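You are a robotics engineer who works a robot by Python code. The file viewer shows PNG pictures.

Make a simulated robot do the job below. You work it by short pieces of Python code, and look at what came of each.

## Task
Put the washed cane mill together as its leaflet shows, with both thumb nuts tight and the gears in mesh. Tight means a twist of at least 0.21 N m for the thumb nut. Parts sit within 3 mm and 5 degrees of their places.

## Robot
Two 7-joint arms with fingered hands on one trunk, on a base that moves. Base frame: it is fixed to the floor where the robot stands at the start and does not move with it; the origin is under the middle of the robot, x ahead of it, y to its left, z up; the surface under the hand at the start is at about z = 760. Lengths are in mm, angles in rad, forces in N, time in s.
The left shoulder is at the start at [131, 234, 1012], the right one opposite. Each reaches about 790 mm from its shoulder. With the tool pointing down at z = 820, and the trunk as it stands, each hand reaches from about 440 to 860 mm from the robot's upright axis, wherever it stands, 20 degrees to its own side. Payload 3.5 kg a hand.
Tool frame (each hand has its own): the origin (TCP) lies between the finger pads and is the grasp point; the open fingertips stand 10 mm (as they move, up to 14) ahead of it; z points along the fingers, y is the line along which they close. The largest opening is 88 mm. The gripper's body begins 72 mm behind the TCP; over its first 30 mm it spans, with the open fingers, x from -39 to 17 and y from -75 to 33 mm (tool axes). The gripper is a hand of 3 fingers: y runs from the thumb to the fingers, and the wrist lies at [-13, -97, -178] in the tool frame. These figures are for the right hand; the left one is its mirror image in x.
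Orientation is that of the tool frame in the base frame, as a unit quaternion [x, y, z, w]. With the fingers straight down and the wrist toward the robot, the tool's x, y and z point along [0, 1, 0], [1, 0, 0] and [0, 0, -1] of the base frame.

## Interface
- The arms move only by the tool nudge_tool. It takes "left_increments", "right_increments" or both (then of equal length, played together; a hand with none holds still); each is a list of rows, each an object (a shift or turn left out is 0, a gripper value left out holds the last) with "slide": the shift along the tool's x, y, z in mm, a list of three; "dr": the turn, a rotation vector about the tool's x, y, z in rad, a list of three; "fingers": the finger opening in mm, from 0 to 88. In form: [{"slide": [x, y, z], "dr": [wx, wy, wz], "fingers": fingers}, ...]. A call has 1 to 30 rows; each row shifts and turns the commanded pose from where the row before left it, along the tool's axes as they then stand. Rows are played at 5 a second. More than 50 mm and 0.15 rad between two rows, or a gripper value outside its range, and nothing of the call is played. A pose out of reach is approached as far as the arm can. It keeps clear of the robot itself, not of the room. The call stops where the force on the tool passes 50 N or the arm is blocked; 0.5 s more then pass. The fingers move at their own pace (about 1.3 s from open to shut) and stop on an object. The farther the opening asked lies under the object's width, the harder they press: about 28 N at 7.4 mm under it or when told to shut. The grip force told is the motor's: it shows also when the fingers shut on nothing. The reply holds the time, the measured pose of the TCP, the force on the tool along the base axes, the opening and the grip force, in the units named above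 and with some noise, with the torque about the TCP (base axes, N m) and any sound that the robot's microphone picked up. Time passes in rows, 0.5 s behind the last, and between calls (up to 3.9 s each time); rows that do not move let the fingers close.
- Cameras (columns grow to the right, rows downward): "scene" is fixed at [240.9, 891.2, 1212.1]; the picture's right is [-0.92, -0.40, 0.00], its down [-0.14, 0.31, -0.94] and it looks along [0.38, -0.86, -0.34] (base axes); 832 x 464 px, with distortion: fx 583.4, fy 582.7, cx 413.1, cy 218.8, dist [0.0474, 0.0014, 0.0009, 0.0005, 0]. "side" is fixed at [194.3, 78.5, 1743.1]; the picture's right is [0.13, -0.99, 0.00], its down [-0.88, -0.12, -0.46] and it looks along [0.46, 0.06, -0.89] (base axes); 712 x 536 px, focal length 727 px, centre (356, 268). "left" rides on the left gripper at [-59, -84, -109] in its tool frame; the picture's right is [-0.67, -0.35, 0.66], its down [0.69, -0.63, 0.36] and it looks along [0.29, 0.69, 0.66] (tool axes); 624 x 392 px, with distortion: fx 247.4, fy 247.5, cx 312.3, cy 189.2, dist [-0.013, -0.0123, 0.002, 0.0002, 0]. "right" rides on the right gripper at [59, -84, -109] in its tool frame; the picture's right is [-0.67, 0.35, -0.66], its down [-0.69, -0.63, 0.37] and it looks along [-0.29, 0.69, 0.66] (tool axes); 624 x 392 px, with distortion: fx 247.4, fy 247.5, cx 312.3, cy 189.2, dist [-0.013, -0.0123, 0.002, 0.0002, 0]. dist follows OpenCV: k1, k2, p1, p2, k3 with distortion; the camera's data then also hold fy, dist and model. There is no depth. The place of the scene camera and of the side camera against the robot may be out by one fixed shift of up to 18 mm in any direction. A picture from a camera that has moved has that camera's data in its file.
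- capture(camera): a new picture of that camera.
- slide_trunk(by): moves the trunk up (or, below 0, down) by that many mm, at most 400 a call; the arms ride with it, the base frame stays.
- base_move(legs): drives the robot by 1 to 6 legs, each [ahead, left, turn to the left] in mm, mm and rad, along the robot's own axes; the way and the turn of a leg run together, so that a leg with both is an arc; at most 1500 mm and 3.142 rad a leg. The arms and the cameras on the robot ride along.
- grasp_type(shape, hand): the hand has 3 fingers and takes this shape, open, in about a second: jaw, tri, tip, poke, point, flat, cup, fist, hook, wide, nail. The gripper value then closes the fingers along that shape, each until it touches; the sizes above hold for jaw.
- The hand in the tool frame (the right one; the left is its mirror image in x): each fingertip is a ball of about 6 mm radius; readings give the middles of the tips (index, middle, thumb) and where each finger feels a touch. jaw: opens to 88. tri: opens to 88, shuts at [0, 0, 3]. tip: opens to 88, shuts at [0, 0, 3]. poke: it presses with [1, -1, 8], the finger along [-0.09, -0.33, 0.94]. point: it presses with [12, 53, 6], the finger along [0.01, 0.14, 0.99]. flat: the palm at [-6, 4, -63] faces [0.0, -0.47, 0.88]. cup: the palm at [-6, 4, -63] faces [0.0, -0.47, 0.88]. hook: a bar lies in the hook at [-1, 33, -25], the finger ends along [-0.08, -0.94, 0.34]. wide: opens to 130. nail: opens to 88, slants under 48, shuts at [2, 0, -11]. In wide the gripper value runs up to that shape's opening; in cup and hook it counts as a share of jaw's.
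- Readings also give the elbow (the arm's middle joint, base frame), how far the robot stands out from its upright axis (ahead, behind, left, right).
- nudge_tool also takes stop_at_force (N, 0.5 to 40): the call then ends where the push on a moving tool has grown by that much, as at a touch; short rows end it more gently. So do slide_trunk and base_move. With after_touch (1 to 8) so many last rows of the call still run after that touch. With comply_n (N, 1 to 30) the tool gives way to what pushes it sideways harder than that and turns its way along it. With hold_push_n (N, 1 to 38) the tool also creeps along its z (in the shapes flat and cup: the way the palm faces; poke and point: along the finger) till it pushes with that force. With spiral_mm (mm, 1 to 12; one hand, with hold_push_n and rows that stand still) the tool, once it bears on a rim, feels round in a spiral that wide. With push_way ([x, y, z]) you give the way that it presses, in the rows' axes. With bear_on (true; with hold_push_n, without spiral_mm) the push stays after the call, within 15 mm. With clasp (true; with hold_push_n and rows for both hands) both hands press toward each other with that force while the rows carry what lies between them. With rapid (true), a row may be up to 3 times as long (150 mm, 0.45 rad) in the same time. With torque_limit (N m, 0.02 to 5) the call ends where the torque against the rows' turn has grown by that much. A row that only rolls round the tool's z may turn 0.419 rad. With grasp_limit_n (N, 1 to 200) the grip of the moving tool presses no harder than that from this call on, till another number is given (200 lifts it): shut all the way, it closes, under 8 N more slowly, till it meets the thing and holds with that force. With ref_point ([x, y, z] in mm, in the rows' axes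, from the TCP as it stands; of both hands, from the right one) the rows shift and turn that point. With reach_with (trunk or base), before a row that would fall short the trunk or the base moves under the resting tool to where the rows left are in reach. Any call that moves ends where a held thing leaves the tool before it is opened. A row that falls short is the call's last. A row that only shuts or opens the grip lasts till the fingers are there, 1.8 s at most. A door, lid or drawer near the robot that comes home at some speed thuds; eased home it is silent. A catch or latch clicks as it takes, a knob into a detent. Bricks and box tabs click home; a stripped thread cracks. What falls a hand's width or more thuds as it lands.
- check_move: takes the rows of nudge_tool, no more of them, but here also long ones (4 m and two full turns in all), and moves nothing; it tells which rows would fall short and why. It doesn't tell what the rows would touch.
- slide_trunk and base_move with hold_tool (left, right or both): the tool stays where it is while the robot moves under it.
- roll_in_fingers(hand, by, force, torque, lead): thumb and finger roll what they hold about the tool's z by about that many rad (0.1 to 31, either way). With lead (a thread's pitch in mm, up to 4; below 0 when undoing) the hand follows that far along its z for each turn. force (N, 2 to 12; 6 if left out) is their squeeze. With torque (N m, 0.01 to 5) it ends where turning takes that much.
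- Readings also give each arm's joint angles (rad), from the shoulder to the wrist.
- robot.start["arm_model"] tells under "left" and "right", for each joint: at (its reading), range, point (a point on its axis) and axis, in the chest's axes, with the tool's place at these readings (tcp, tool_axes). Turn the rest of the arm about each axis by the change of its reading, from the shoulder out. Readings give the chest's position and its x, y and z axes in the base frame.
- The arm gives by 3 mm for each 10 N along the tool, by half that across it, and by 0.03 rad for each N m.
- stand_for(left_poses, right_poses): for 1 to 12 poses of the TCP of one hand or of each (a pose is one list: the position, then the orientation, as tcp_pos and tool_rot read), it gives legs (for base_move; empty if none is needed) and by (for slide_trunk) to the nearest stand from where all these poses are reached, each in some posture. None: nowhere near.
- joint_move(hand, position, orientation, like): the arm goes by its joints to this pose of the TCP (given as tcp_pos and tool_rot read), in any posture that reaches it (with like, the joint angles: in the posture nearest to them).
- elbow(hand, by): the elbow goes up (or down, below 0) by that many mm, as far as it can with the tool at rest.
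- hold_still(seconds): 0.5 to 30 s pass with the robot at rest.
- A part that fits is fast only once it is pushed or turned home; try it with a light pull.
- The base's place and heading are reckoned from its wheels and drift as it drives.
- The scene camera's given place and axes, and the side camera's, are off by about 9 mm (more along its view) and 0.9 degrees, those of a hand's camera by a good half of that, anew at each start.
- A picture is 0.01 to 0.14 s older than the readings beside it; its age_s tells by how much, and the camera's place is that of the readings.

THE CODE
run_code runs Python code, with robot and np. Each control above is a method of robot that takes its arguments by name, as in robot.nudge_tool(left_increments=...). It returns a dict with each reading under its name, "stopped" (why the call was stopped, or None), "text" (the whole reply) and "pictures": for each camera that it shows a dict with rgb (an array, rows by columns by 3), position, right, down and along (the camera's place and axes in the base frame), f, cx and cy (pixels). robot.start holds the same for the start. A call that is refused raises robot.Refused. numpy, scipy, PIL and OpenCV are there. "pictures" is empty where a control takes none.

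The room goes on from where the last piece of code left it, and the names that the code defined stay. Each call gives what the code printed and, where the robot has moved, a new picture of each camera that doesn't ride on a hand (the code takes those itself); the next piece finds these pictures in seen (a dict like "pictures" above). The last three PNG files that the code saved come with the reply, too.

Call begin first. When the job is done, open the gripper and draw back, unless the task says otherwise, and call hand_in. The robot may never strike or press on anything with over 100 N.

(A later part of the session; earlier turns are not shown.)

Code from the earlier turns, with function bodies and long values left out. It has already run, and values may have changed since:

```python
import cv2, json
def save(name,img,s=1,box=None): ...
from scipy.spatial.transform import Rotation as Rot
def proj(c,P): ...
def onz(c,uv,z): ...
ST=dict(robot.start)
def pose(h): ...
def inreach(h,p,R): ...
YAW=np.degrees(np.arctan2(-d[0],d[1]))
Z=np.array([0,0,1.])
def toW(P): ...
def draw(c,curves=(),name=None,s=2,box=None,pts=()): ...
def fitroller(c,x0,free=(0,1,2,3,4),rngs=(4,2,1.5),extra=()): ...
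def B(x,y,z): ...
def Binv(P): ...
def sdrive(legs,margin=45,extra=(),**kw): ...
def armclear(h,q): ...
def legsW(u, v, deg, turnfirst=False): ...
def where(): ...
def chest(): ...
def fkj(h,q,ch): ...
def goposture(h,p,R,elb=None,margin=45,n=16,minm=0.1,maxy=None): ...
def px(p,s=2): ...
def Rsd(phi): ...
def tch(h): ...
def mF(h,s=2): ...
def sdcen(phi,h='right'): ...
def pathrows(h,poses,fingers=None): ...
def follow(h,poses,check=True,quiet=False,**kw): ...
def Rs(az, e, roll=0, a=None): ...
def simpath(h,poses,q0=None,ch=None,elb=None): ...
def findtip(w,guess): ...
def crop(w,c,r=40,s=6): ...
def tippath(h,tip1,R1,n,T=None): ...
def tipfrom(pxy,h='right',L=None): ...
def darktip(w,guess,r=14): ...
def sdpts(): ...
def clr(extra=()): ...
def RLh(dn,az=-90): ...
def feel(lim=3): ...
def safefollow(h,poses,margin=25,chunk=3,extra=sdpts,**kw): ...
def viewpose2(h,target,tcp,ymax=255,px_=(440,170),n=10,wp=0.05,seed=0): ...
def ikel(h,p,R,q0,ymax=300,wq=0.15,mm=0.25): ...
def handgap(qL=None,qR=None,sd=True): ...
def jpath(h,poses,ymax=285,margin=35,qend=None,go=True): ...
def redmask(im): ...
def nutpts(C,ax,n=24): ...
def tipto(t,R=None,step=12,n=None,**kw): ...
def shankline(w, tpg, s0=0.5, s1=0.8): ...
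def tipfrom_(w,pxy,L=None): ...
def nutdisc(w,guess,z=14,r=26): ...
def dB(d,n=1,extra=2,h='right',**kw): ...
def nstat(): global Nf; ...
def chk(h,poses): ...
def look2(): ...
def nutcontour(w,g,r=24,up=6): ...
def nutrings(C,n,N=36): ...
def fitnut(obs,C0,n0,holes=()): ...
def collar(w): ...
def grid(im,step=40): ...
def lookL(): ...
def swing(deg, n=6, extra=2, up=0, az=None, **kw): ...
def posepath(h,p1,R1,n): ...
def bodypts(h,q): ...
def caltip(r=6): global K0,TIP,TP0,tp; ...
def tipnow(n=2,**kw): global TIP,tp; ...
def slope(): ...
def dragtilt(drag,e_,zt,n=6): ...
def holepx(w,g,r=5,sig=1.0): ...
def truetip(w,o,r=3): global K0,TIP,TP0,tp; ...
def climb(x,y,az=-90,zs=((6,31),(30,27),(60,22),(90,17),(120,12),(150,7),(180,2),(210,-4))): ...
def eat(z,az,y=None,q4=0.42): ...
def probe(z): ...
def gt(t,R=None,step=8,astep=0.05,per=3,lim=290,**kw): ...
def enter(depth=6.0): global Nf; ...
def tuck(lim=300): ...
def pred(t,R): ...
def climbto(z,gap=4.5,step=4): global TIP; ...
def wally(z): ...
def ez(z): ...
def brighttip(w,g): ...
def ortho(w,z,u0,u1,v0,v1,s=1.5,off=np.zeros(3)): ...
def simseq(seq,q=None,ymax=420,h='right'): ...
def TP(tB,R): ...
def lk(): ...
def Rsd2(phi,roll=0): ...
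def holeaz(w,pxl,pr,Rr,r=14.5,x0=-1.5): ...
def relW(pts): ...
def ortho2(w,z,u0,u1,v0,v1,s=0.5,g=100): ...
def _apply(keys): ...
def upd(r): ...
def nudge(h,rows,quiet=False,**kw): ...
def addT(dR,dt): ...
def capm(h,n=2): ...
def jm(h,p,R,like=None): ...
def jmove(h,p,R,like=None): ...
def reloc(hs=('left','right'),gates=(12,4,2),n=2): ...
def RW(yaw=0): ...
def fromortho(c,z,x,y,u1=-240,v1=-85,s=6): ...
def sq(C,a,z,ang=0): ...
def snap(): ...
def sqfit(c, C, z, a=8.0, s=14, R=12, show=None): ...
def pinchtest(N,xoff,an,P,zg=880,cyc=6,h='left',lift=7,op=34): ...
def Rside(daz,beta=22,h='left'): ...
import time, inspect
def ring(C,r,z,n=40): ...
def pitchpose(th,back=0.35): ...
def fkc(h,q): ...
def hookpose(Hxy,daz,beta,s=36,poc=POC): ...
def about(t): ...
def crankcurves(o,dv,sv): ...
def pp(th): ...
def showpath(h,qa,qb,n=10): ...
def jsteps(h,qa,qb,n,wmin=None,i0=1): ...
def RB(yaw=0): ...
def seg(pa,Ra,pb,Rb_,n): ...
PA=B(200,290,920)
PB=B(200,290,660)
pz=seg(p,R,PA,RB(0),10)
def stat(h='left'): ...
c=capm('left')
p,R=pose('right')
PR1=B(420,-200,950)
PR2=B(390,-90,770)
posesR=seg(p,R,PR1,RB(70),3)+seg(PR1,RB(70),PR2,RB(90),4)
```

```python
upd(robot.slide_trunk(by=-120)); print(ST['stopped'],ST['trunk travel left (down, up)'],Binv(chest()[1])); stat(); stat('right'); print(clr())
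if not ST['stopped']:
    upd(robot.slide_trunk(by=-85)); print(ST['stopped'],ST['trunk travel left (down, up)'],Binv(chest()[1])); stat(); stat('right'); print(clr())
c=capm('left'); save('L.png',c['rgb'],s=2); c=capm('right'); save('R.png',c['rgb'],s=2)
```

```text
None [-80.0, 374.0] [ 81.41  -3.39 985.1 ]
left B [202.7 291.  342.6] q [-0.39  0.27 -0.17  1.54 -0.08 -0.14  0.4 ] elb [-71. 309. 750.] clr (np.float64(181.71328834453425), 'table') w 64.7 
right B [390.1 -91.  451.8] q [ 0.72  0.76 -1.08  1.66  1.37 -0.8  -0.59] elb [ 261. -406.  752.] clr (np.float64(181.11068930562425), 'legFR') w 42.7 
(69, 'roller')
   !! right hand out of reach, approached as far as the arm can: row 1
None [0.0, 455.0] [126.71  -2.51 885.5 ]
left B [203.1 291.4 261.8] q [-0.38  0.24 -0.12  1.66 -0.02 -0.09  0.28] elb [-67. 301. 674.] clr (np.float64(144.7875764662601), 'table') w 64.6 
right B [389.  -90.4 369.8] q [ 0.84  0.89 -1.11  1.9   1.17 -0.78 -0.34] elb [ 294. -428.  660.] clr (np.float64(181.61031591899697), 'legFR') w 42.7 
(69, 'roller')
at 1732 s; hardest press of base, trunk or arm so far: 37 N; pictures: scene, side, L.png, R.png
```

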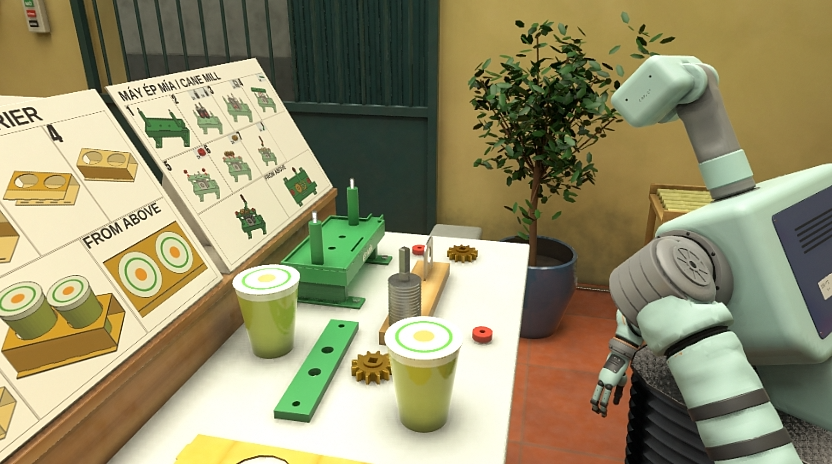

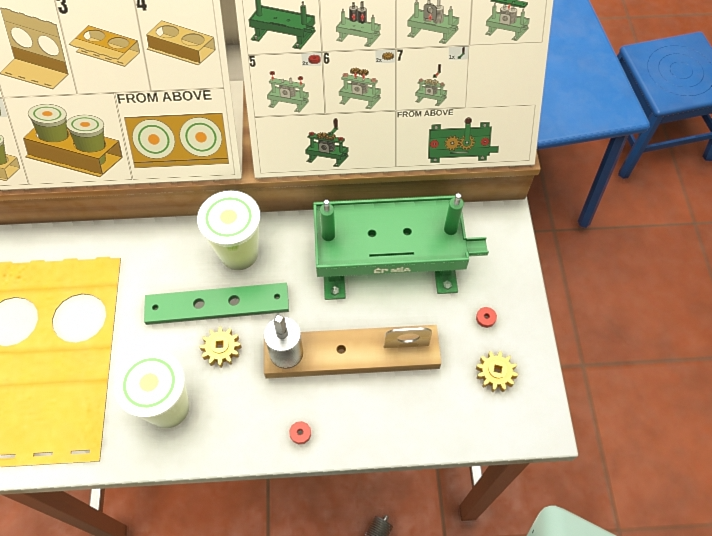

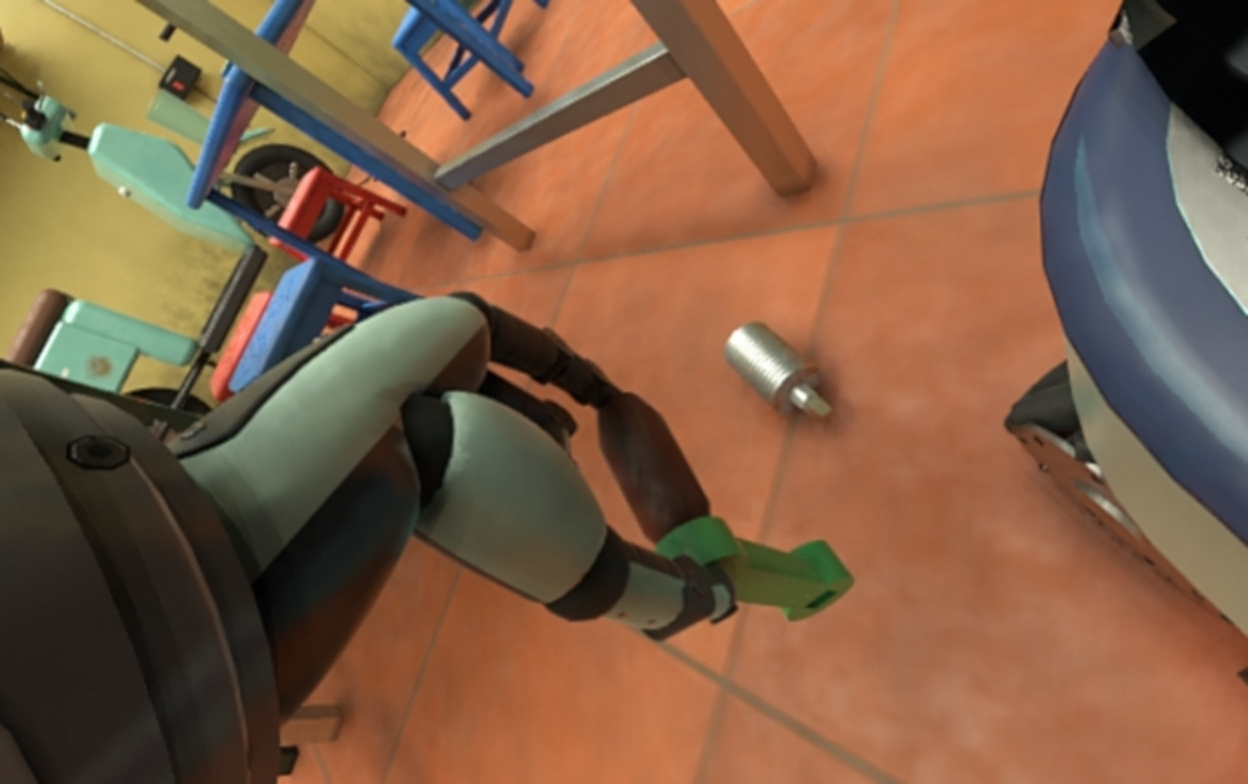

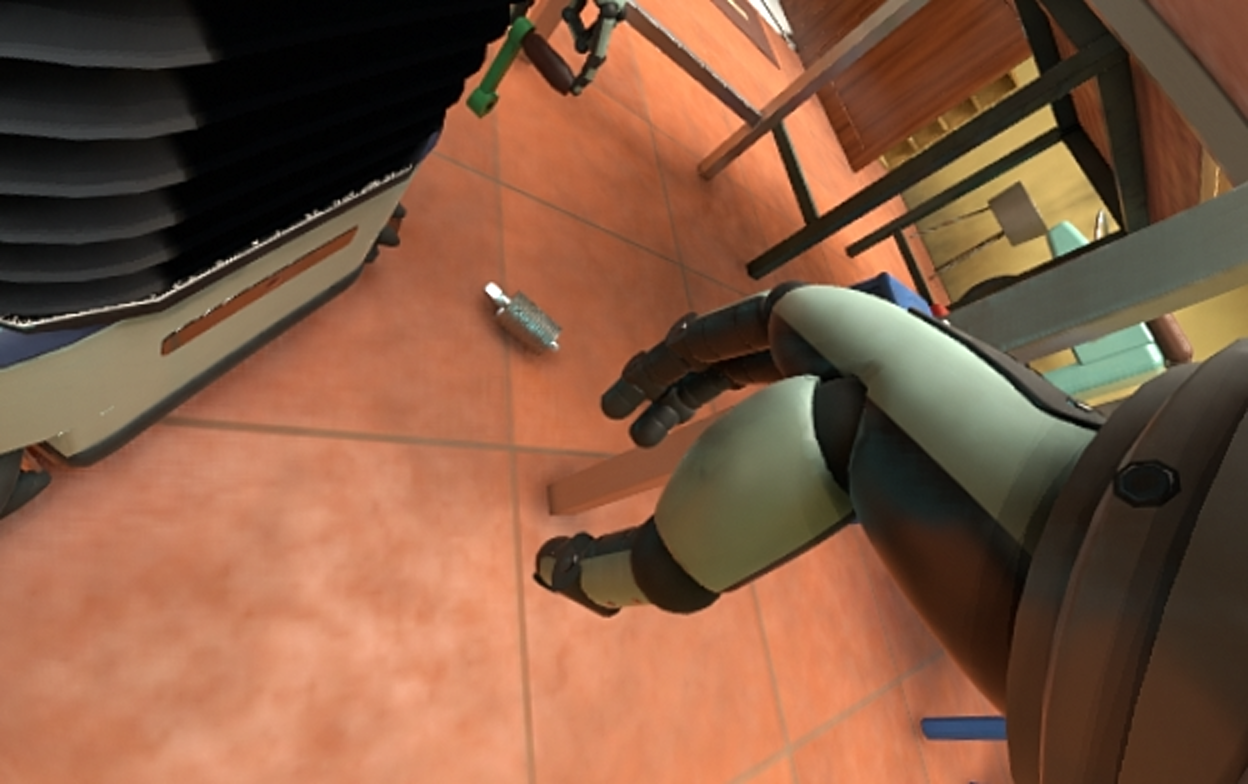

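```python
def zmin(x,y,yaw,lo=85,hi=150):
    R=RB(yaw)
    if not inreach('left',B(x,y,hi),R): return 999
    while hi-lo>1.1:
        m=(lo+hi)/2
        if inreach('left',B(x,y,m),R): hi=m
        else: lo=m
    return round(hi)
t0=time.time()
for yaw in (0,25):
    print('yaw',yaw,'cols y=',[260,280,300,320,340,360])
    for x in (250,280,310,340):
        print(x,[zmin(x,y,yaw) for y in (260,280,300,320,340,360)])
print(time.time()-t0, ST['time_s'])
```

```text
stretched; short by 11.0 mm and 0.017 rad; no clear posture reaches the last pose from here; with reach_with the robot looks for a place from which the rows are in reach)
NOT [387.69 196.67  97.19] left hand would fall short: row 4 (row 4: the arm is stretched; short by 6.0 mm and 0.017 rad; no clear posture reaches the last pose from here; with reach_with the robot looks for a place from which the rows are in reach)
NOT [387.69 196.67  99.22] left hand would fall short: row 4 (row 4: the arm is stretched; short by 4.0 mm and 0.0 rad; no clear posture reaches the last pose from here; with reach_with the robot looks for a place from which the rows are in reach)
280 [137, 137, 138, 95, 97, 100]
NOT [367.54  94.23 117.5 ] left hand would fall short: row 4 (row 4: the arm would meet the robot's body; short by 27.0 mm and 0.07 rad; another posture of the arm reaches the last pose; with reach_with the robot looks for a place from which the rows are in reach)
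NOT [367.54  94.23 125.62] left hand would fall short: row 3 (row 3: the arm would meet the robot's body; short by 16.0 mm and 0.035 rad; another posture of the arm reaches the last pose; with reach_with the robot looks for a place from which the rows are in reach)
NOT [367.54  94.23 126.64] left hand would fall short: row 3 (row 3: the arm would meet the robot's body; short by 14.0 mm and 0.035 rad; another posture of the arm reaches the last pose; with reach_with the robot looks for a place from which the rows are in reach)
NOT [376.88 111.91 117.5 ] left hand would fall short: row 3 (row 3: the arm would meet the robot's body; short by 28.0 mm and 0.07 rad; another posture of the arm reaches the last pose; with reach_with the robot looks for a place from which the rows are in reach)
NOT [376.88 111.91 125.62] left hand would fall short: row 3 (row 3: the arm would meet the robot's body; short by 16.0 mm and 0.035 rad; another posture of the arm reaches the last pose; with reach_with the robot looks for a place from which the rows are in reach)
NOT [386.21 129.6  117.5 ] left hand would fall short: row 3 (row 3: the arm would meet the robot's body; short by 26.0 mm and 0.07 rad; another posture of the arm reaches the last pose; with reach_with the robot looks for a place from which the rows are in reach)
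NOT [386.21 129.6  125.62] left hand would fall short: row 3 (row 3: the arm would meet the robot's body; short by 29.0 mm and 0.07 rad; another posture of the arm reaches the last pose; with reach_with the robot looks for a place from which the rows are in reach)
NOT [395.55 147.29  93.12] left hand would fall short: row 4 (row 4: the arm is stretched; short by 7.0 mm and 0.017 rad; no clear posture reaches the last pose from here; with reach_with the robot looks for a place from which the rows are in reach)
NOT [395.55 147.29  95.16] left hand would fall short: row 4 (row 4: the arm is stretched; short by 5.0 mm and 0.017 rad; no clear posture reaches the last pose from here; with reach_with the robot looks for a place from which the rows are in reach)
NOT [395.55 147.29  96.17] left hand would fall short: row 4 (row 4: the arm is stretched; short by 3.0 mm and 0.0 rad; no clear posture reaches the last pose from here; with reach_with the robot looks for a place from which the rows are in reach)
NOT [404.88 164.97  93.12] left hand would fall short: row 4 (row 4: the arm is stretched; short by 9.0 mm and 0.017 rad; no clear posture reaches the last pose from here; with reach_with the robot looks for a place from which the rows are in reach)
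NOT [404.88 164.97  97.19] left hand would fall short: row 4 (row 4: the arm is stretched; short by 4.0 mm and 0.0 rad; no clear posture reaches the last pose from here; with reach_with the robot looks for a place from which the rows are in reach)
NOT [404.88 164.97  98.2 ] left hand would fall short: row 4 (row 4: the arm is stretched; short by 3.0 mm and 0.0 rad; no clear posture reaches the last pose from here; with reach_with the robot looks for a place from which the rows are in reach)
NOT [414.22 182.66 101.25] left hand would fall short: row 4 (row 4: the arm is stretched; short by 3.0 mm and 0.0 rad; no clear posture reaches the last pose from here; with reach_with the robot looks for a place from which the rows are in reach)
310 [128, 127, 127, 97, 99, 102]
NOT [394.07  80.22  93.12] left hand would fall short: row 3, 4 (row 3: the arm would meet the robot's body; short by 5.0 mm and 0.017 rad; no clear posture reaches the last pose from here; with reach_with the robot looks for a place from which the rows are in reach)
NOT [394.07  80.22  97.19] left hand would fall short: row 4 (row 4: the arm would meet the robot's body; short by 54.0 mm and 0.105 rad; no clear posture reaches the last pose from here; with reach_with the robot looks for a place from which the rows are in reach)
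NOT [394.07  80.22  98.2 ] left hand would fall short: row 4 (row 4: the arm would meet the robot's body; short by 51.0 mm and 0.105 rad; no clear posture reaches the last pose from here; with reach_with the robot looks for a place from which the rows are in reach)
NOT [403.41  97.91  93.12] left hand would fall short: row 3, 4 (row 3: the arm would meet the robot's body; short by 9.0 mm and 0.017 rad; no clear posture reaches the last pose from here; with reach_with the robot looks for a place from which the rows are in reach)
NOT [403.41  97.91  97.19] left hand would fall short: row 4 (row 4: the arm would meet the robot's body; short by 54.0 mm and 0.105 rad; no clear posture reaches the last pose from here; with reach_with the robot looks for a place from which the rows are in reach)
NOT [412.74 115.6   93.12] left hand would fall short: row 3, 4 (row 3: the arm would meet the robot's body; short by 4.0 mm and 0.0 rad; no clear posture reaches the last pose from here; with reach_with the robot looks for a place from which the rows are in reach)
NOT [412.74 115.6   97.19] left hand would fall short: row 4 (row 4: the arm would meet the robot's body; short by 50.0 mm and 0.105 rad; no clear posture reaches the last pose from here; with reach_with the robot looks for a place from which the rows are in reach)
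NOT [422.08 133.28  93.12] left hand would fall short: row 4 (row 4: the arm is stretched; short by 11.0 mm and 0.017 rad; no clear posture reaches the last pose from here; with reach_with the robot looks for a place from which the rows are in reach)
NOT [422.08 133.28  97.19] left hand would fall short: row 4 (row 4: the arm is stretched; short by 6.0 mm and 0.0 rad; no clear posture reaches the last pose from here; with reach_with the robot looks for a place from which the rows are in reach)
NOT [422.08 133.28  99.22] left hand would fall short: row 4 (row 4: the arm is stretched; short by 4.0 mm and 0.0 rad; no clear posture reaches the last pose from here; with reach_with the robot looks for a place from which the rows are in reach)
NOT [431.42 150.97 101.25] left hand would fall short: row 4 (row 4: the arm is stretched; short by 4.0 mm and 0.0 rad; no clear posture reaches the last pose from here; with reach_with the robot looks for a place from which the rows are in reach)
NOT [440.75 168.66 101.25] left hand would fall short: row 4 (row 4: the arm is stretched; short by 7.0 mm and 0.017 rad; no clear posture reaches the last pose from here; with reach_with the robot looks for a place from which the rows are in reach)
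NOT [440.75 168.66 103.28] left hand would fall short: row 4 (row 4: the arm is stretched; short by 4.0 mm and 0.0 rad; no clear posture reaches the last pose from here; with reach_with the robot looks for a place from which the rows are in reach)
NOT [440.75 168.66 104.3 ] left hand would fall short: row 4 (row 4: the arm is stretched; short by 3.0 mm and 0.0 rad; no clear posture reaches the last pose from here; with reach_with the robot looks for a place from which the rows are in reach)
340 [99, 98, 98, 100, 102, 105]
248.05239295959473 1731.9
at 1732 s; hardest press of base, trunk or arm so far: 37 N; pictures: scene, side
```

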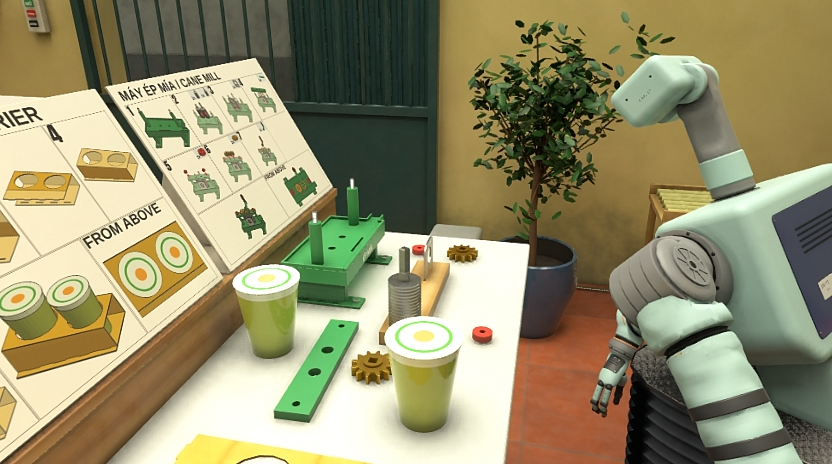

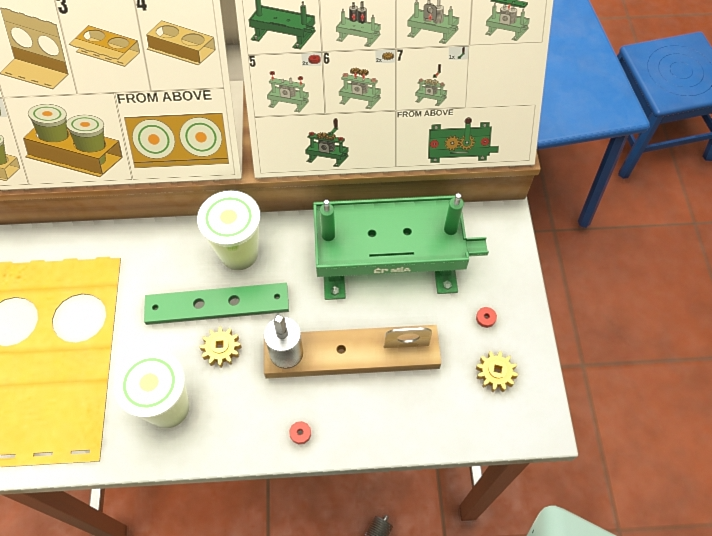

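```python
import io, contextlib
def okp(h,p,R):
    with contextlib.redirect_stdout(io.StringIO()): return bool(inreach(h,p,R))
t0=time.time()
for x in (270,300,330):
    print(x,[okp('left',B(x,y,102),RB(0)) for y in (280,300,320,340)])
print(time.time()-t0)
cl=capm('left',4); cr=capm('right',4)
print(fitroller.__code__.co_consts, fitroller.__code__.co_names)
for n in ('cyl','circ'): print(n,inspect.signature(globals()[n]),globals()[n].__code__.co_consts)
print({k:(v if k!='rgb' else None) for k,v in cl.items()})
```

```text
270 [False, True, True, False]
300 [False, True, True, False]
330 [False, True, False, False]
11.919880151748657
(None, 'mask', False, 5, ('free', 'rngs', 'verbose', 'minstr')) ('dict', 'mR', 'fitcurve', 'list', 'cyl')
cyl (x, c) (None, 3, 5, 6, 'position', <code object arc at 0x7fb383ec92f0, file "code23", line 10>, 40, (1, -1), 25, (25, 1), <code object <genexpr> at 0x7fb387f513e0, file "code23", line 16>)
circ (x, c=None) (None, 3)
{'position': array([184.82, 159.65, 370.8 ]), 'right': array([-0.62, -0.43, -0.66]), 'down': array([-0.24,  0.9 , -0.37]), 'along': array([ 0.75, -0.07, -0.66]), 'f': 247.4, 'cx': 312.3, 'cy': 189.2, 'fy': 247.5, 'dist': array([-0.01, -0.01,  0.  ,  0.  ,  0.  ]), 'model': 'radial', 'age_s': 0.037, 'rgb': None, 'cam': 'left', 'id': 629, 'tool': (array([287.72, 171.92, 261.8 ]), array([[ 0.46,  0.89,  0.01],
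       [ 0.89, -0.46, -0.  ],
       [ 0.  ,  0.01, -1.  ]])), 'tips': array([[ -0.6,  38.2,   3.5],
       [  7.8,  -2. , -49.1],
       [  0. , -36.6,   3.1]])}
at 1732 s; hardest press of base, trunk or arm so far: 37 N; pictures: scene, side
```

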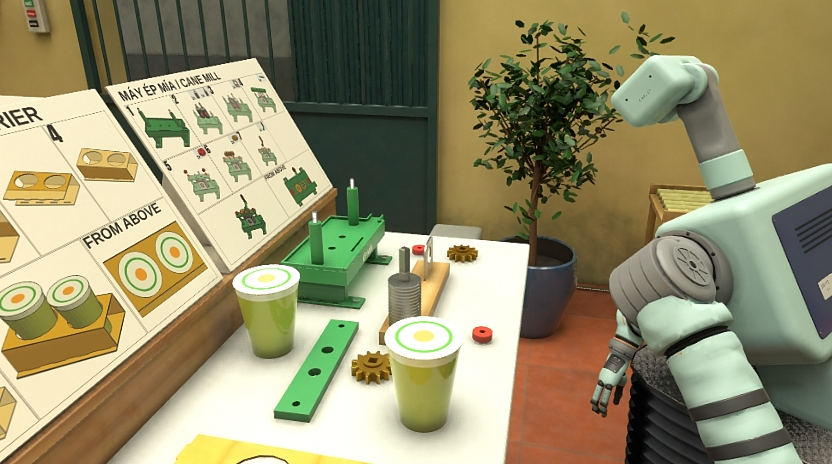

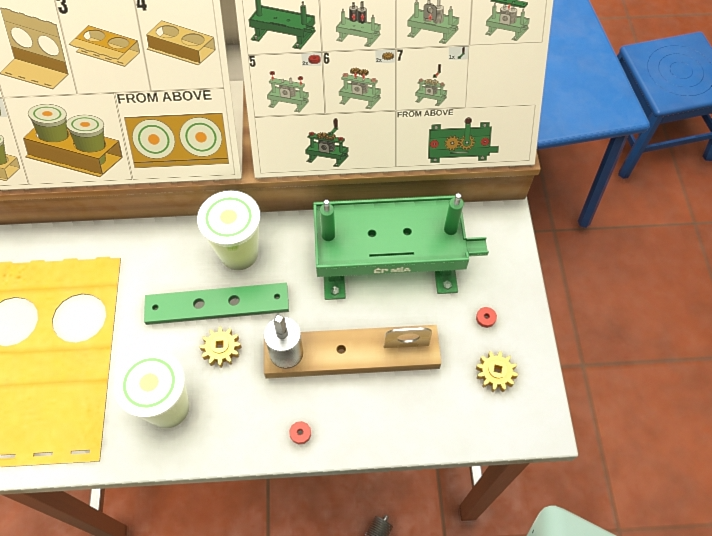

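```python
def rollcurves(tip,az,z=24,phi=0,side=11,dense=60):
    ax=np.array([np.cos(az),np.sin(az),0]); la=np.cross(Z,ax); o=np.array([tip[0],tip[1],z]); t=np.linspace(0,2*np.pi,dense)
    rg=lambda s,r:o+s*ax+r*(np.outer(np.cos(t),la)+np.outer(np.sin(t),Z))
    e1=np.cos(phi)*la+np.sin(phi)*Z; e2=-np.sin(phi)*la+np.cos(phi)*Z; h=side/2
    cs=[h*(a*e1+b*e2) for a,b in ((1,1),(-1,1),(-1,-1),(1,-1))]
    ed=[np.linspace(o+1.5*ax+c_,o+19*ax+c_,10) for c_ in cs]+[np.linspace(o+cs[i]*8/side,o+cs[(i+1)%4]*8/side,7) for i in range(4)]
    return [np.vstack([rg(30.6,24),rg(100.6,24)]),np.vstack([rg(19,8),rg(30.6,8),rg(113.6,6)]),np.vstack(ed)]
tipg=onz(cl,(826/2,411/2),24); far=onz(cl,(748/2,346/2),24); azg=np.arctan2(*(far-tipg)[1::-1]); print(Binv(tipg),toW(tipg),np.degrees(azg)-YAW)
azg=np.radians(-37+YAW)
draw(cl,rollcurves(tipg,azg),'L.png',s=14,box=(352,150,428,222))
draw(cr,rollcurves(tipg,azg),'R.png',s=14,box=(230,130,292,186))
```

```text
[304.78 253.85  24.  ] [-374.86   55.78   24.  ] -31.45600518192983
at 1732 s; hardest press of base, trunk or arm so far: 37 N; pictures: L.png, R.png
```

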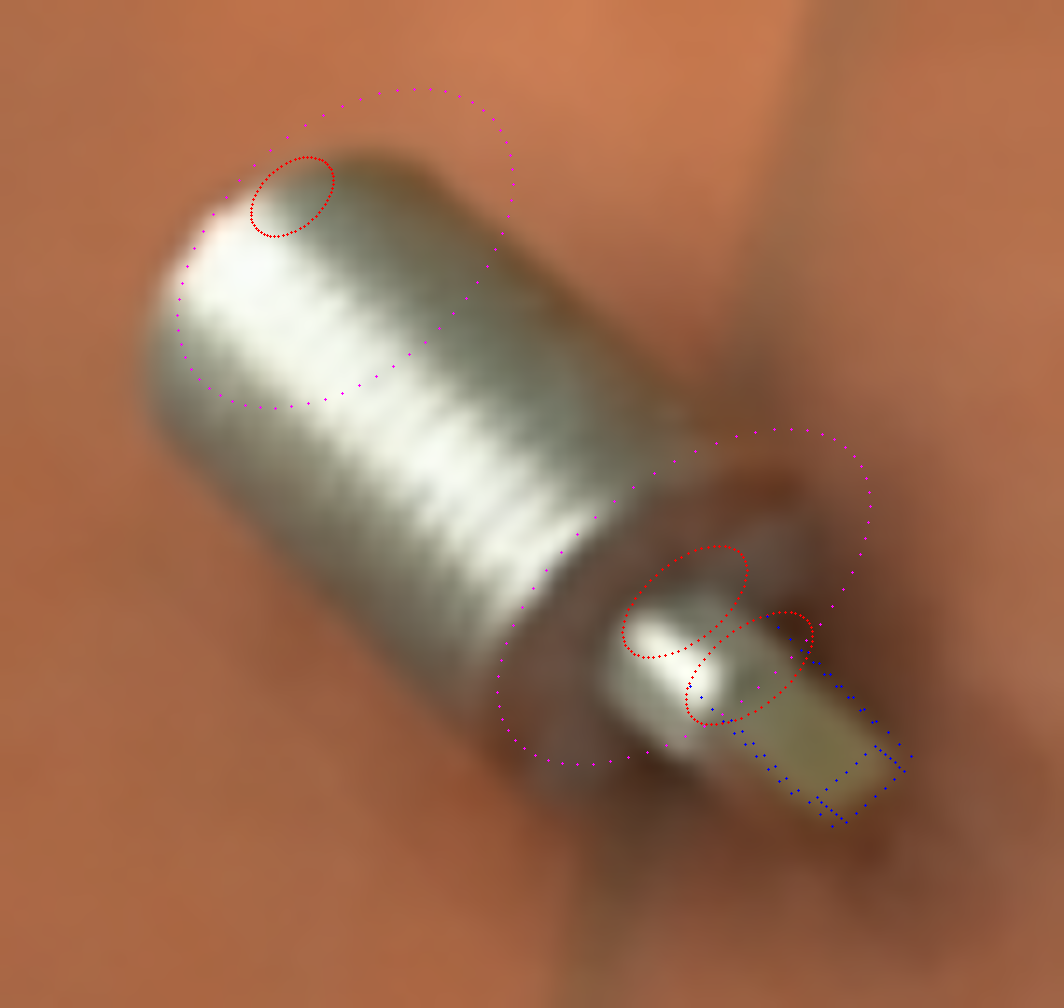

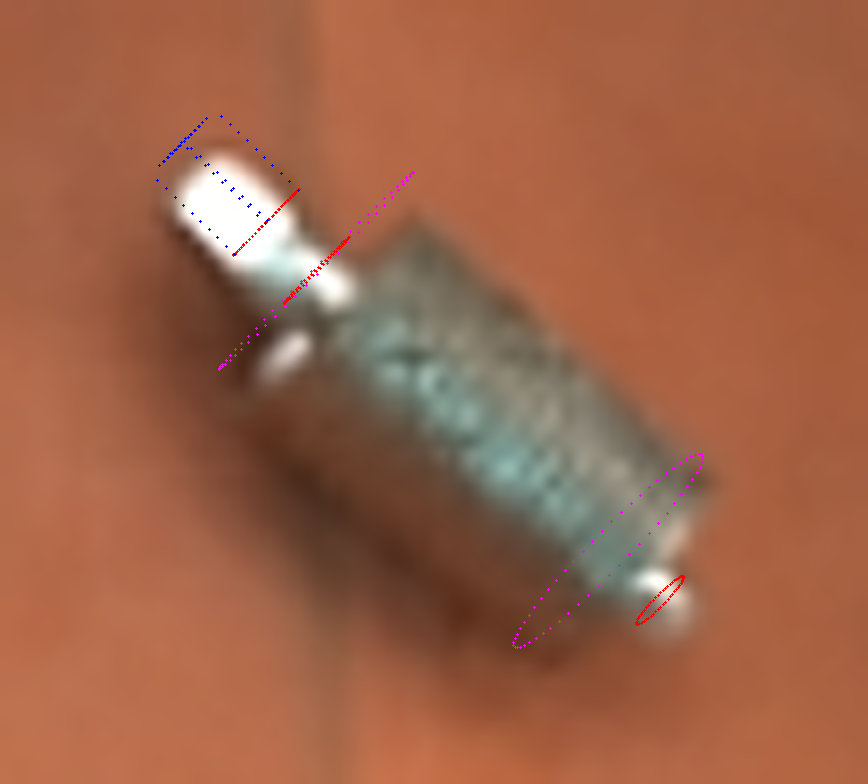

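```python
hd=np.radians(-52); Tt=np.array([-340,35.]); bb=Tt-np.array([[np.cos(hd),-np.sin(hd)],[np.sin(hd),np.cos(hd)]])@np.array([305,338.])
legs=legsW(bb[0],bb[1],-52); print(bb,legs)
sdrive(legs); where(); stat(); stat('right'); tch('left')
cl=capm('left',4); save('L.png',cl['rgb'],s=2)
```

```text
[-794.12   67.25] [[np.float64(-31.915107579189296), np.float64(3.752389306379763), 0], [0, 0, np.float64(-0.24133611559365153)]]
clearance (58, 'counter', 1, array([-210., -195.,  200.]))
base [-56.97, 21.65, -0.72467] stop None [456.0, 259.0, 359.0, 494.0]
base uv [-798.   62.] hd -51.9
left B [202.4 295.7 260. ] q [-0.38  0.24 -0.12  1.65 -0.02 -0.09  0.28] elb [-66. 309. 673.] clr (np.float64(150.15626775042352), 'table') w 63.2 
right B [386.8 -85.2 368.7] q [ 0.84  0.89 -1.11  1.89  1.18 -0.78 -0.35] elb [ 291. -424.  662.] clr (np.float64(155.27123847447672), 'counter') w 42.7 
   tips [[-0.6, 38.2, 3.5], [7.8, -2.0, -49.1], [0.0, -36.6, 3.1]] touch [[-0.6, 36.0, 2.9], None, [-0.4, -31.3, 2.5]] meanF [-0.06, 0.02, -1.75] w 63.2 gf 13.5
at 1734 s; hardest press of base, trunk or arm so far: 37 N; pictures: scene, side, L.png
```

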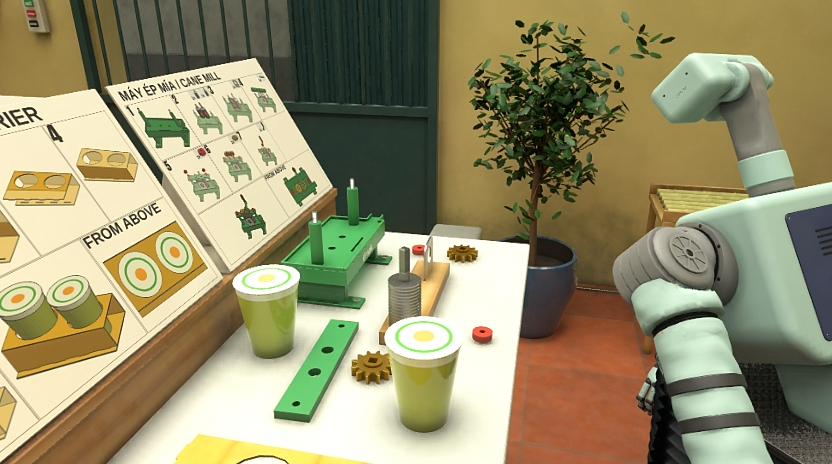

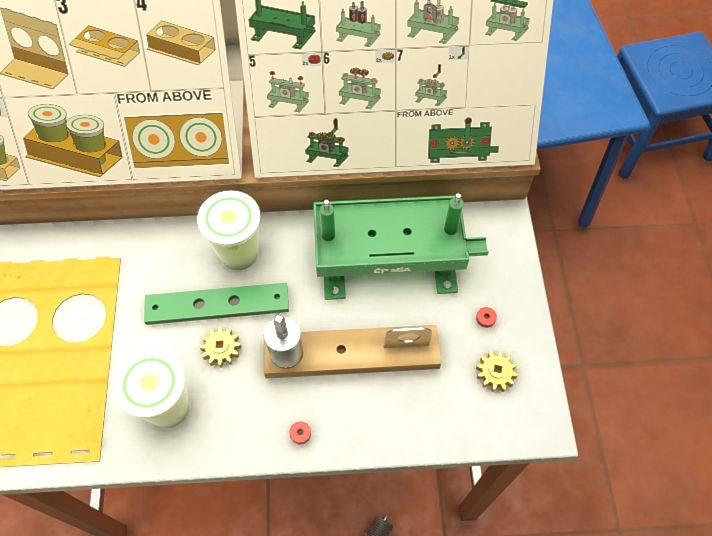

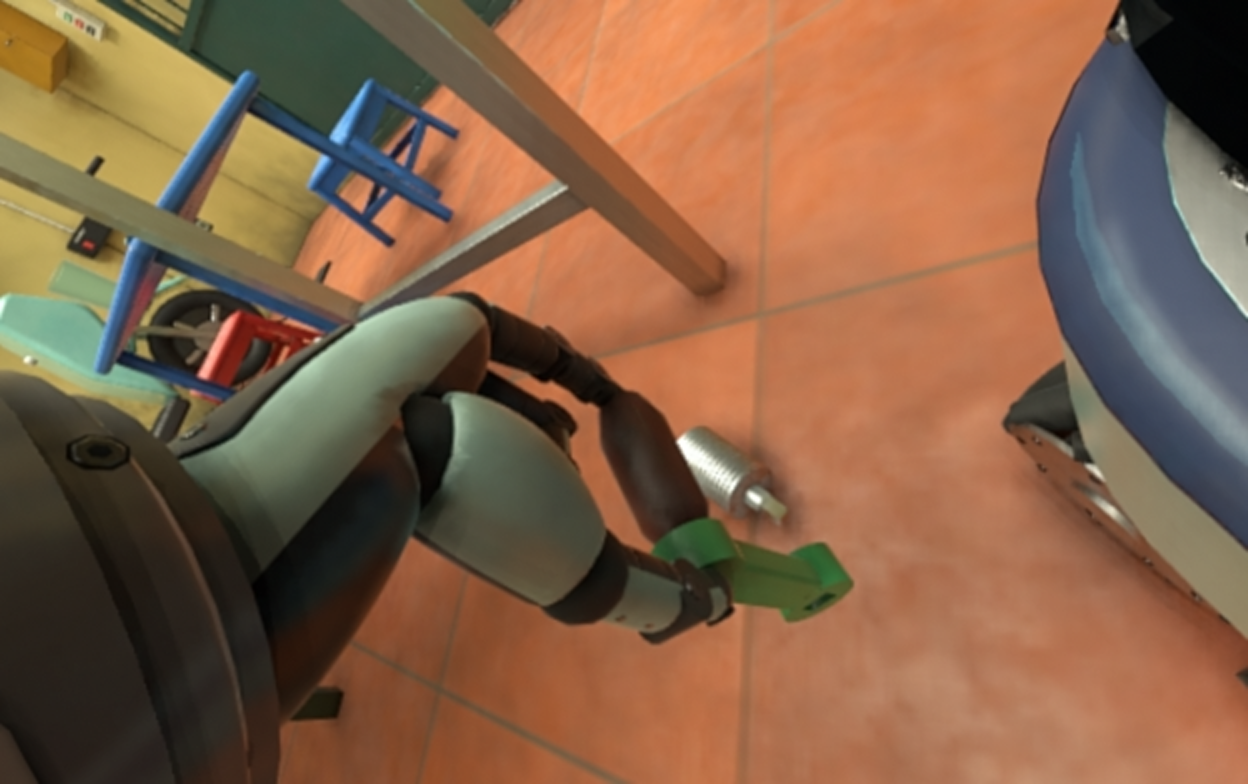

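```python
tipg=onz(cl,(779/2,513/2),24); print(Binv(tipg),toW(tipg))
azg=np.radians(-34+YAW)
def Raz(az):
    y=np.array([np.cos(az),np.sin(az),0]); return np.c_[np.cross(y,-Z),y,-Z]
ax=np.array([np.cos(azg),np.sin(azg),0])
p,R=pose('left'); Pp=tipg-20*ax; Pp[2]=150
pz=seg(p,R,np.r_[Pp[:2],220],Raz(azg),5)+seg(np.r_[Pp[:2],220],Raz(azg),Pp,Raz(azg),4)
follow('left',pz,quiet=True); stat()
p,R=pose('right'); follow('right',seg(p,R,B(410,20,215),RB(95),8),quiet=True); stat('right')
cl=capm('left',4); cr=capm('right',4)
def show2(tip,az,phi=0,z=24,sl=10,sr=14,rl=50,rr=36):
    for c,nm,s,r in ((cl,'L.png',sl,rl),(cr,'R.png',sr,rr)):
        uv=proj(c,np.array([np.r_[tip[:2],z]+45*np.array([np.cos(az),np.sin(az),0])]))[0]
        draw(c,rollcurves(tip,az,z,phi),nm,s=s,box=(int(uv[0])-r,int(uv[1])-r,int(uv[0])+r,int(uv[1])+r)); print(nm,int(uv[0])-r,int(uv[1])-r)
show2(tipg,azg)
```

```text
[266.68 331.11  24.  ] [-372.48   56.92   24.  ]
left B [247.5 325.1 150.2] q [ 0.03  0.03  0.21  1.02 -0.11  0.13  0.23] elb [ 38. 254. 589.] clr (np.float64(89.29017089561663), 'roller') w 63.7 
right B [412.3  20.  215.5] q [ 0.97  0.26 -1.19  0.85  1.6  -0.58 -1.17] elb [ 310. -244.  594.] clr (np.float64(179.78562251798323), 'legFR') w 42.7 
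L.png 319 167
R.png 245 70
at 1739 s; hardest press of base, trunk or arm so far: 37 N; pictures: scene, side, L.png, R.png
```

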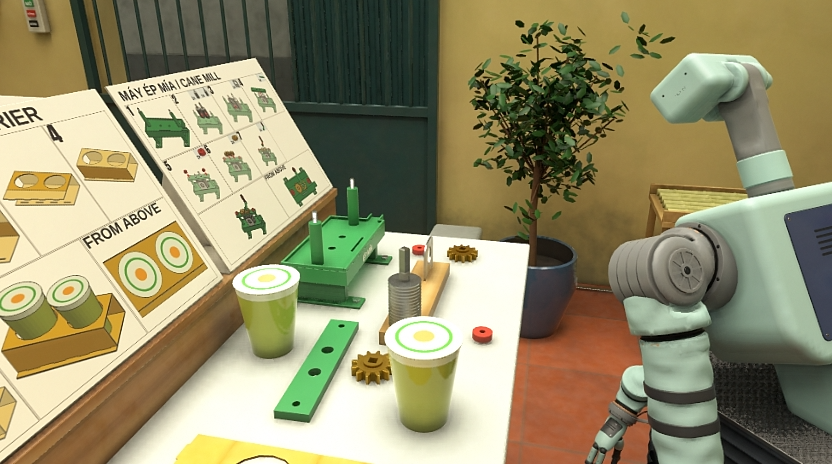

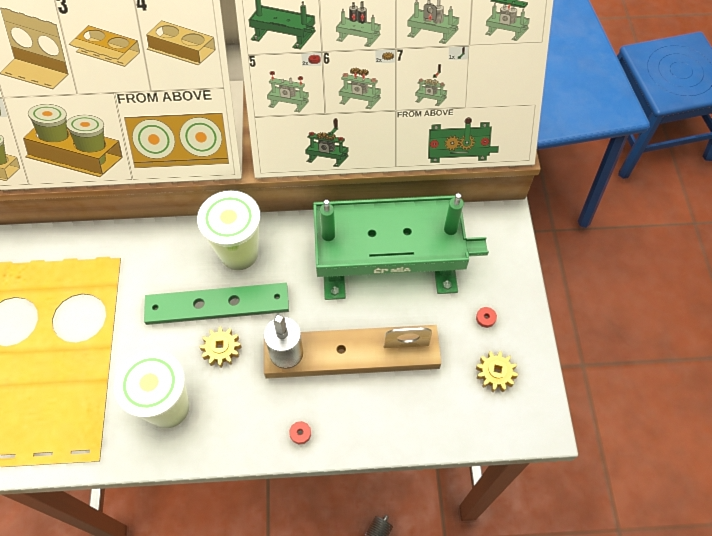

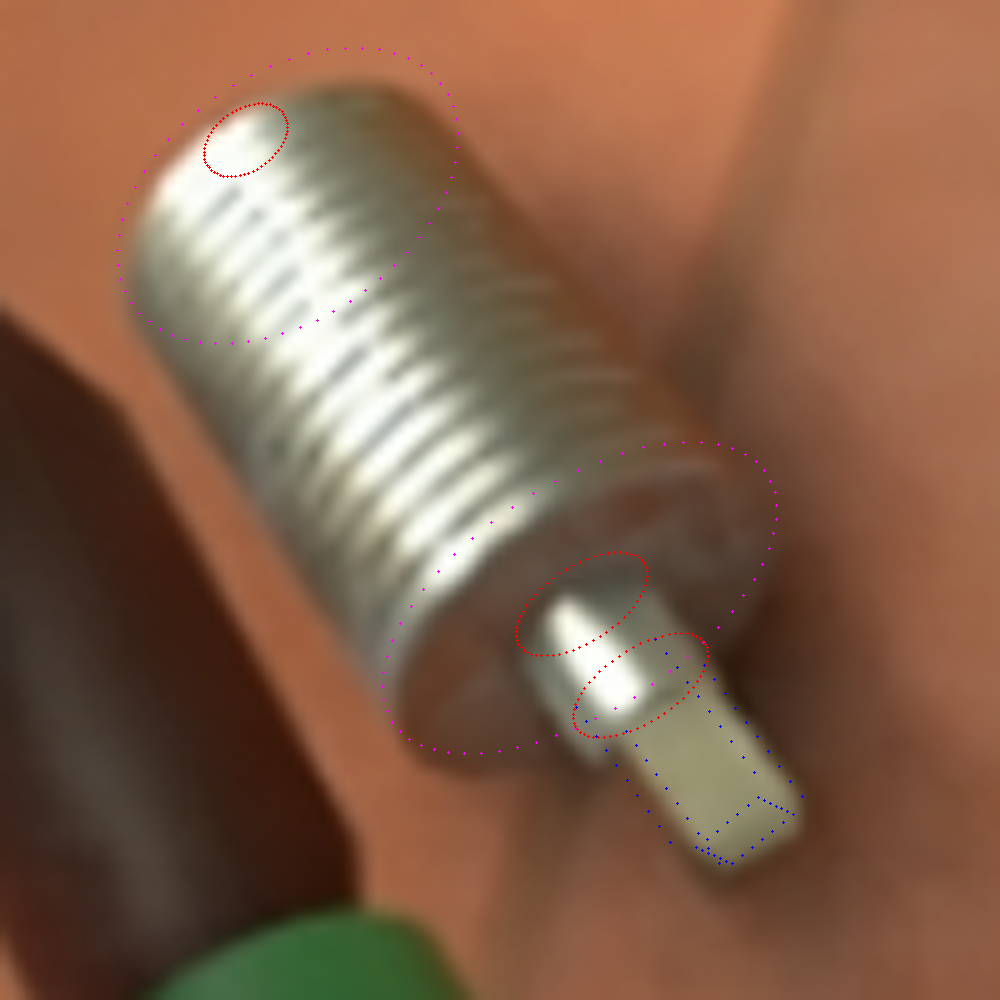

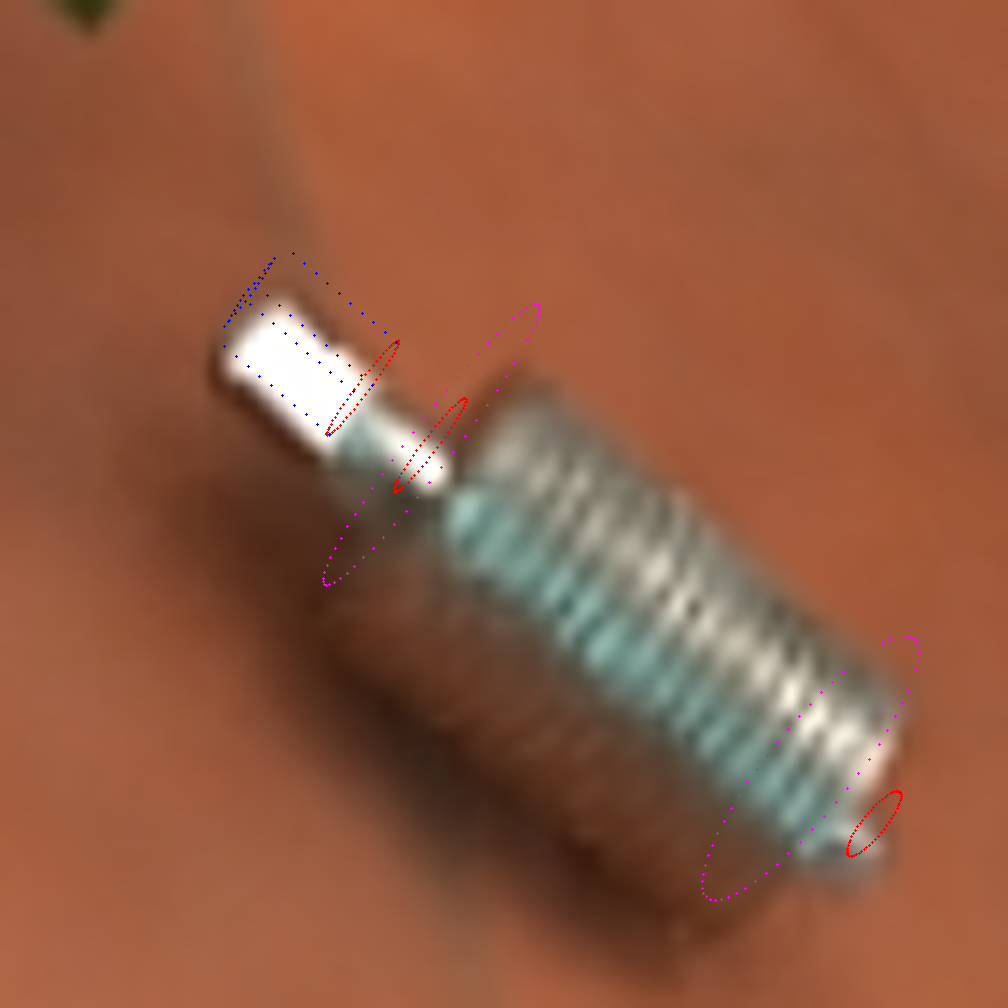

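```python
from scipy.optimize import least_squares
from scipy.ndimage import map_coordinates, gaussian_filter
def efit(obs,x0,free,sig=None,rngs=(4,2.5,1.5),verbose=False):
    # obs: list of (cam, model(x,cam)->list of (pts Nx3, channel image, sign))
    x=np.array(x0,float); x0=x.copy(); free=list(free)
    for rg in rngs:
        M=[]
        for c,mod in obs:
            m=[]
            for pts,ch,sg in mod(x,c):
                uv=proj(c,pts); tn=np.gradient(uv,axis=0); tn/=np.linalg.norm(tn,axis=1)[:,None]+1e-9; nn=np.c_[-tn[:,1],tn[:,0]]
                ts=np.arange(-rg-0.6,rg+0.61,0.1); S=uv[:,None,:]+ts[None,:,None]*nn[:,None,:]
                if ch.ndim==2: prof=map_coordinates(ch,[S[...,1],S[...,0]],order=3,mode='nearest'); g=np.abs(prof[:,12:]-prof[:,:-12])
                else:
                    prof=np.stack([map_coordinates(ch[...,k],[S[...,1],S[...,0]],order=3,mode='nearest') for k in range(3)],-1); g=np.linalg.norm(prof[:,12:]-prof[:,:-12],axis=-1)
                k=g.argmax(1); st=g.max(1); t=ts[6:-6][k]
                ok=(k>0)&(k<g.shape[1]-1)&(st>sg)
                m.append((uv+t[:,None]*nn,nn,ok))
            M.append(m)
        def res(xf):
            y=x.copy(); y[free]=xf; r=[]
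            for (c,mod),m in zip(obs,M):
                for (pts,ch,sg),(e,nn,ok) in zip(mod(y,c),m): r.append((((proj(c,pts)-e)*nn).sum(1))[ok])
            r=np.concatenate(r)
            if sig is not None: r=np.r_[r,0.3*(xf-x0[free])/np.array(sig)[free]]
            return r
        s=least_squares(res,x[free],loss='soft_l1',f_scale=0.3,x_scale=1.0); x[free]=s.x
    r=res(s.x); E=[np.vstack([e[ok] for e,nn,ok in m]) for m in M]
    if verbose: print('n',len(r),'med',np.round(np.median(np.abs(r)),2))
    return x,E
def silh(c,o,axv,s0,r0,s1,r1,side,n=10):
    out=[]
    for s,r in zip(np.linspace(s0,s1,n),np.linspace(r0,r1,n)):
        P=o+s*axv; v=c['position']-P; v=v-(v@axv)*axv; D=np.linalg.norm(v); v/=D; w=np.cross(axv,v)
        out.append(P+r*(r/D*v+side*np.sqrt(1-(r/D)**2)*w))
    return np.array(out)
def arcp(c,P,axv,r,a0,a1,n=14):
    v=c['position']-P; v=v-(v@axv)*axv; v/=np.linalg.norm(v); w=np.cross(axv,v); t=np.radians(np.linspace(a0,a1,n))
    return P+r*(np.outer(np.cos(t),v)+np.outer(np.sin(t),w))
def crankframe(x,c):
    p,R=c['tool']; Rk=R@Rot.from_euler('xzy',x[3:6],degrees=True).as_matrix()
    return p+R@x[:3],Rk[:,2],Rk[:,1],Rk[:,0]   # origin, arm dir, handle dir, side
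def crankmod(x,c):
    o,dv,sv,av=crankframe(x,c); im=c['rgb'].astype(float); gr=im[...,1]-im[...,0]; rh,th,rb,tb,rg=x[6:11]; Hc=o+80.2*dv
    L=[(silh(c,o,sv,24,rg,50,rg,1),im,20),(silh(c,o,sv,24,rg,50,rg,-1),im,20),
       (arcp(c,o+65.9*sv,sv,8.3,-70,10,8),im,20),
       (silh(c,o,sv,2,rb,tb-2,rb,-1,5),gr,15),(arcp(c,o+tb*sv,sv,rb,-60,50),gr,15),
       (arcp(c,Hc,sv,rh,100,260,24),gr,15),(silh(c,Hc,sv,2,rh,th-2,rh,-1,6),gr,15),(arcp(c,Hc+th*sv,sv,rh,-80,-40,6),gr,15)]
    return L
xk=np.array([0,-32,3.5,0,0,0,15,14,12,11,11.3])
def drawm(c,mod,x,E,name,box,s=8):
    im=cv2.resize(c['rgb'][box[1]:box[3],box[0]:box[2]],None,fx=s,fy=s,interpolation=cv2.INTER_CUBIC)
    for pts,_,_ in mod(x,c):
        for u_,v_ in proj(c,pts): cv2.circle(im,(int((u_-box[0]+.5)*s),int((v_-box[1]+.5)*s)),2,(255,0,255),-1)
    if E is not None:
        for u_,v_ in E: cv2.circle(im,(int((u_-box[0]+.5)*s),int((v_-box[1]+.5)*s)),1,(0,255,255),-1)
    if name: save(name,im)
    return im
im=drawm(cl,crankmod,xk,None,'L.png',(290,185,440,320))
```

```text
at 1739 s; hardest press of base, trunk or arm so far: 37 N; pictures: L.png
```

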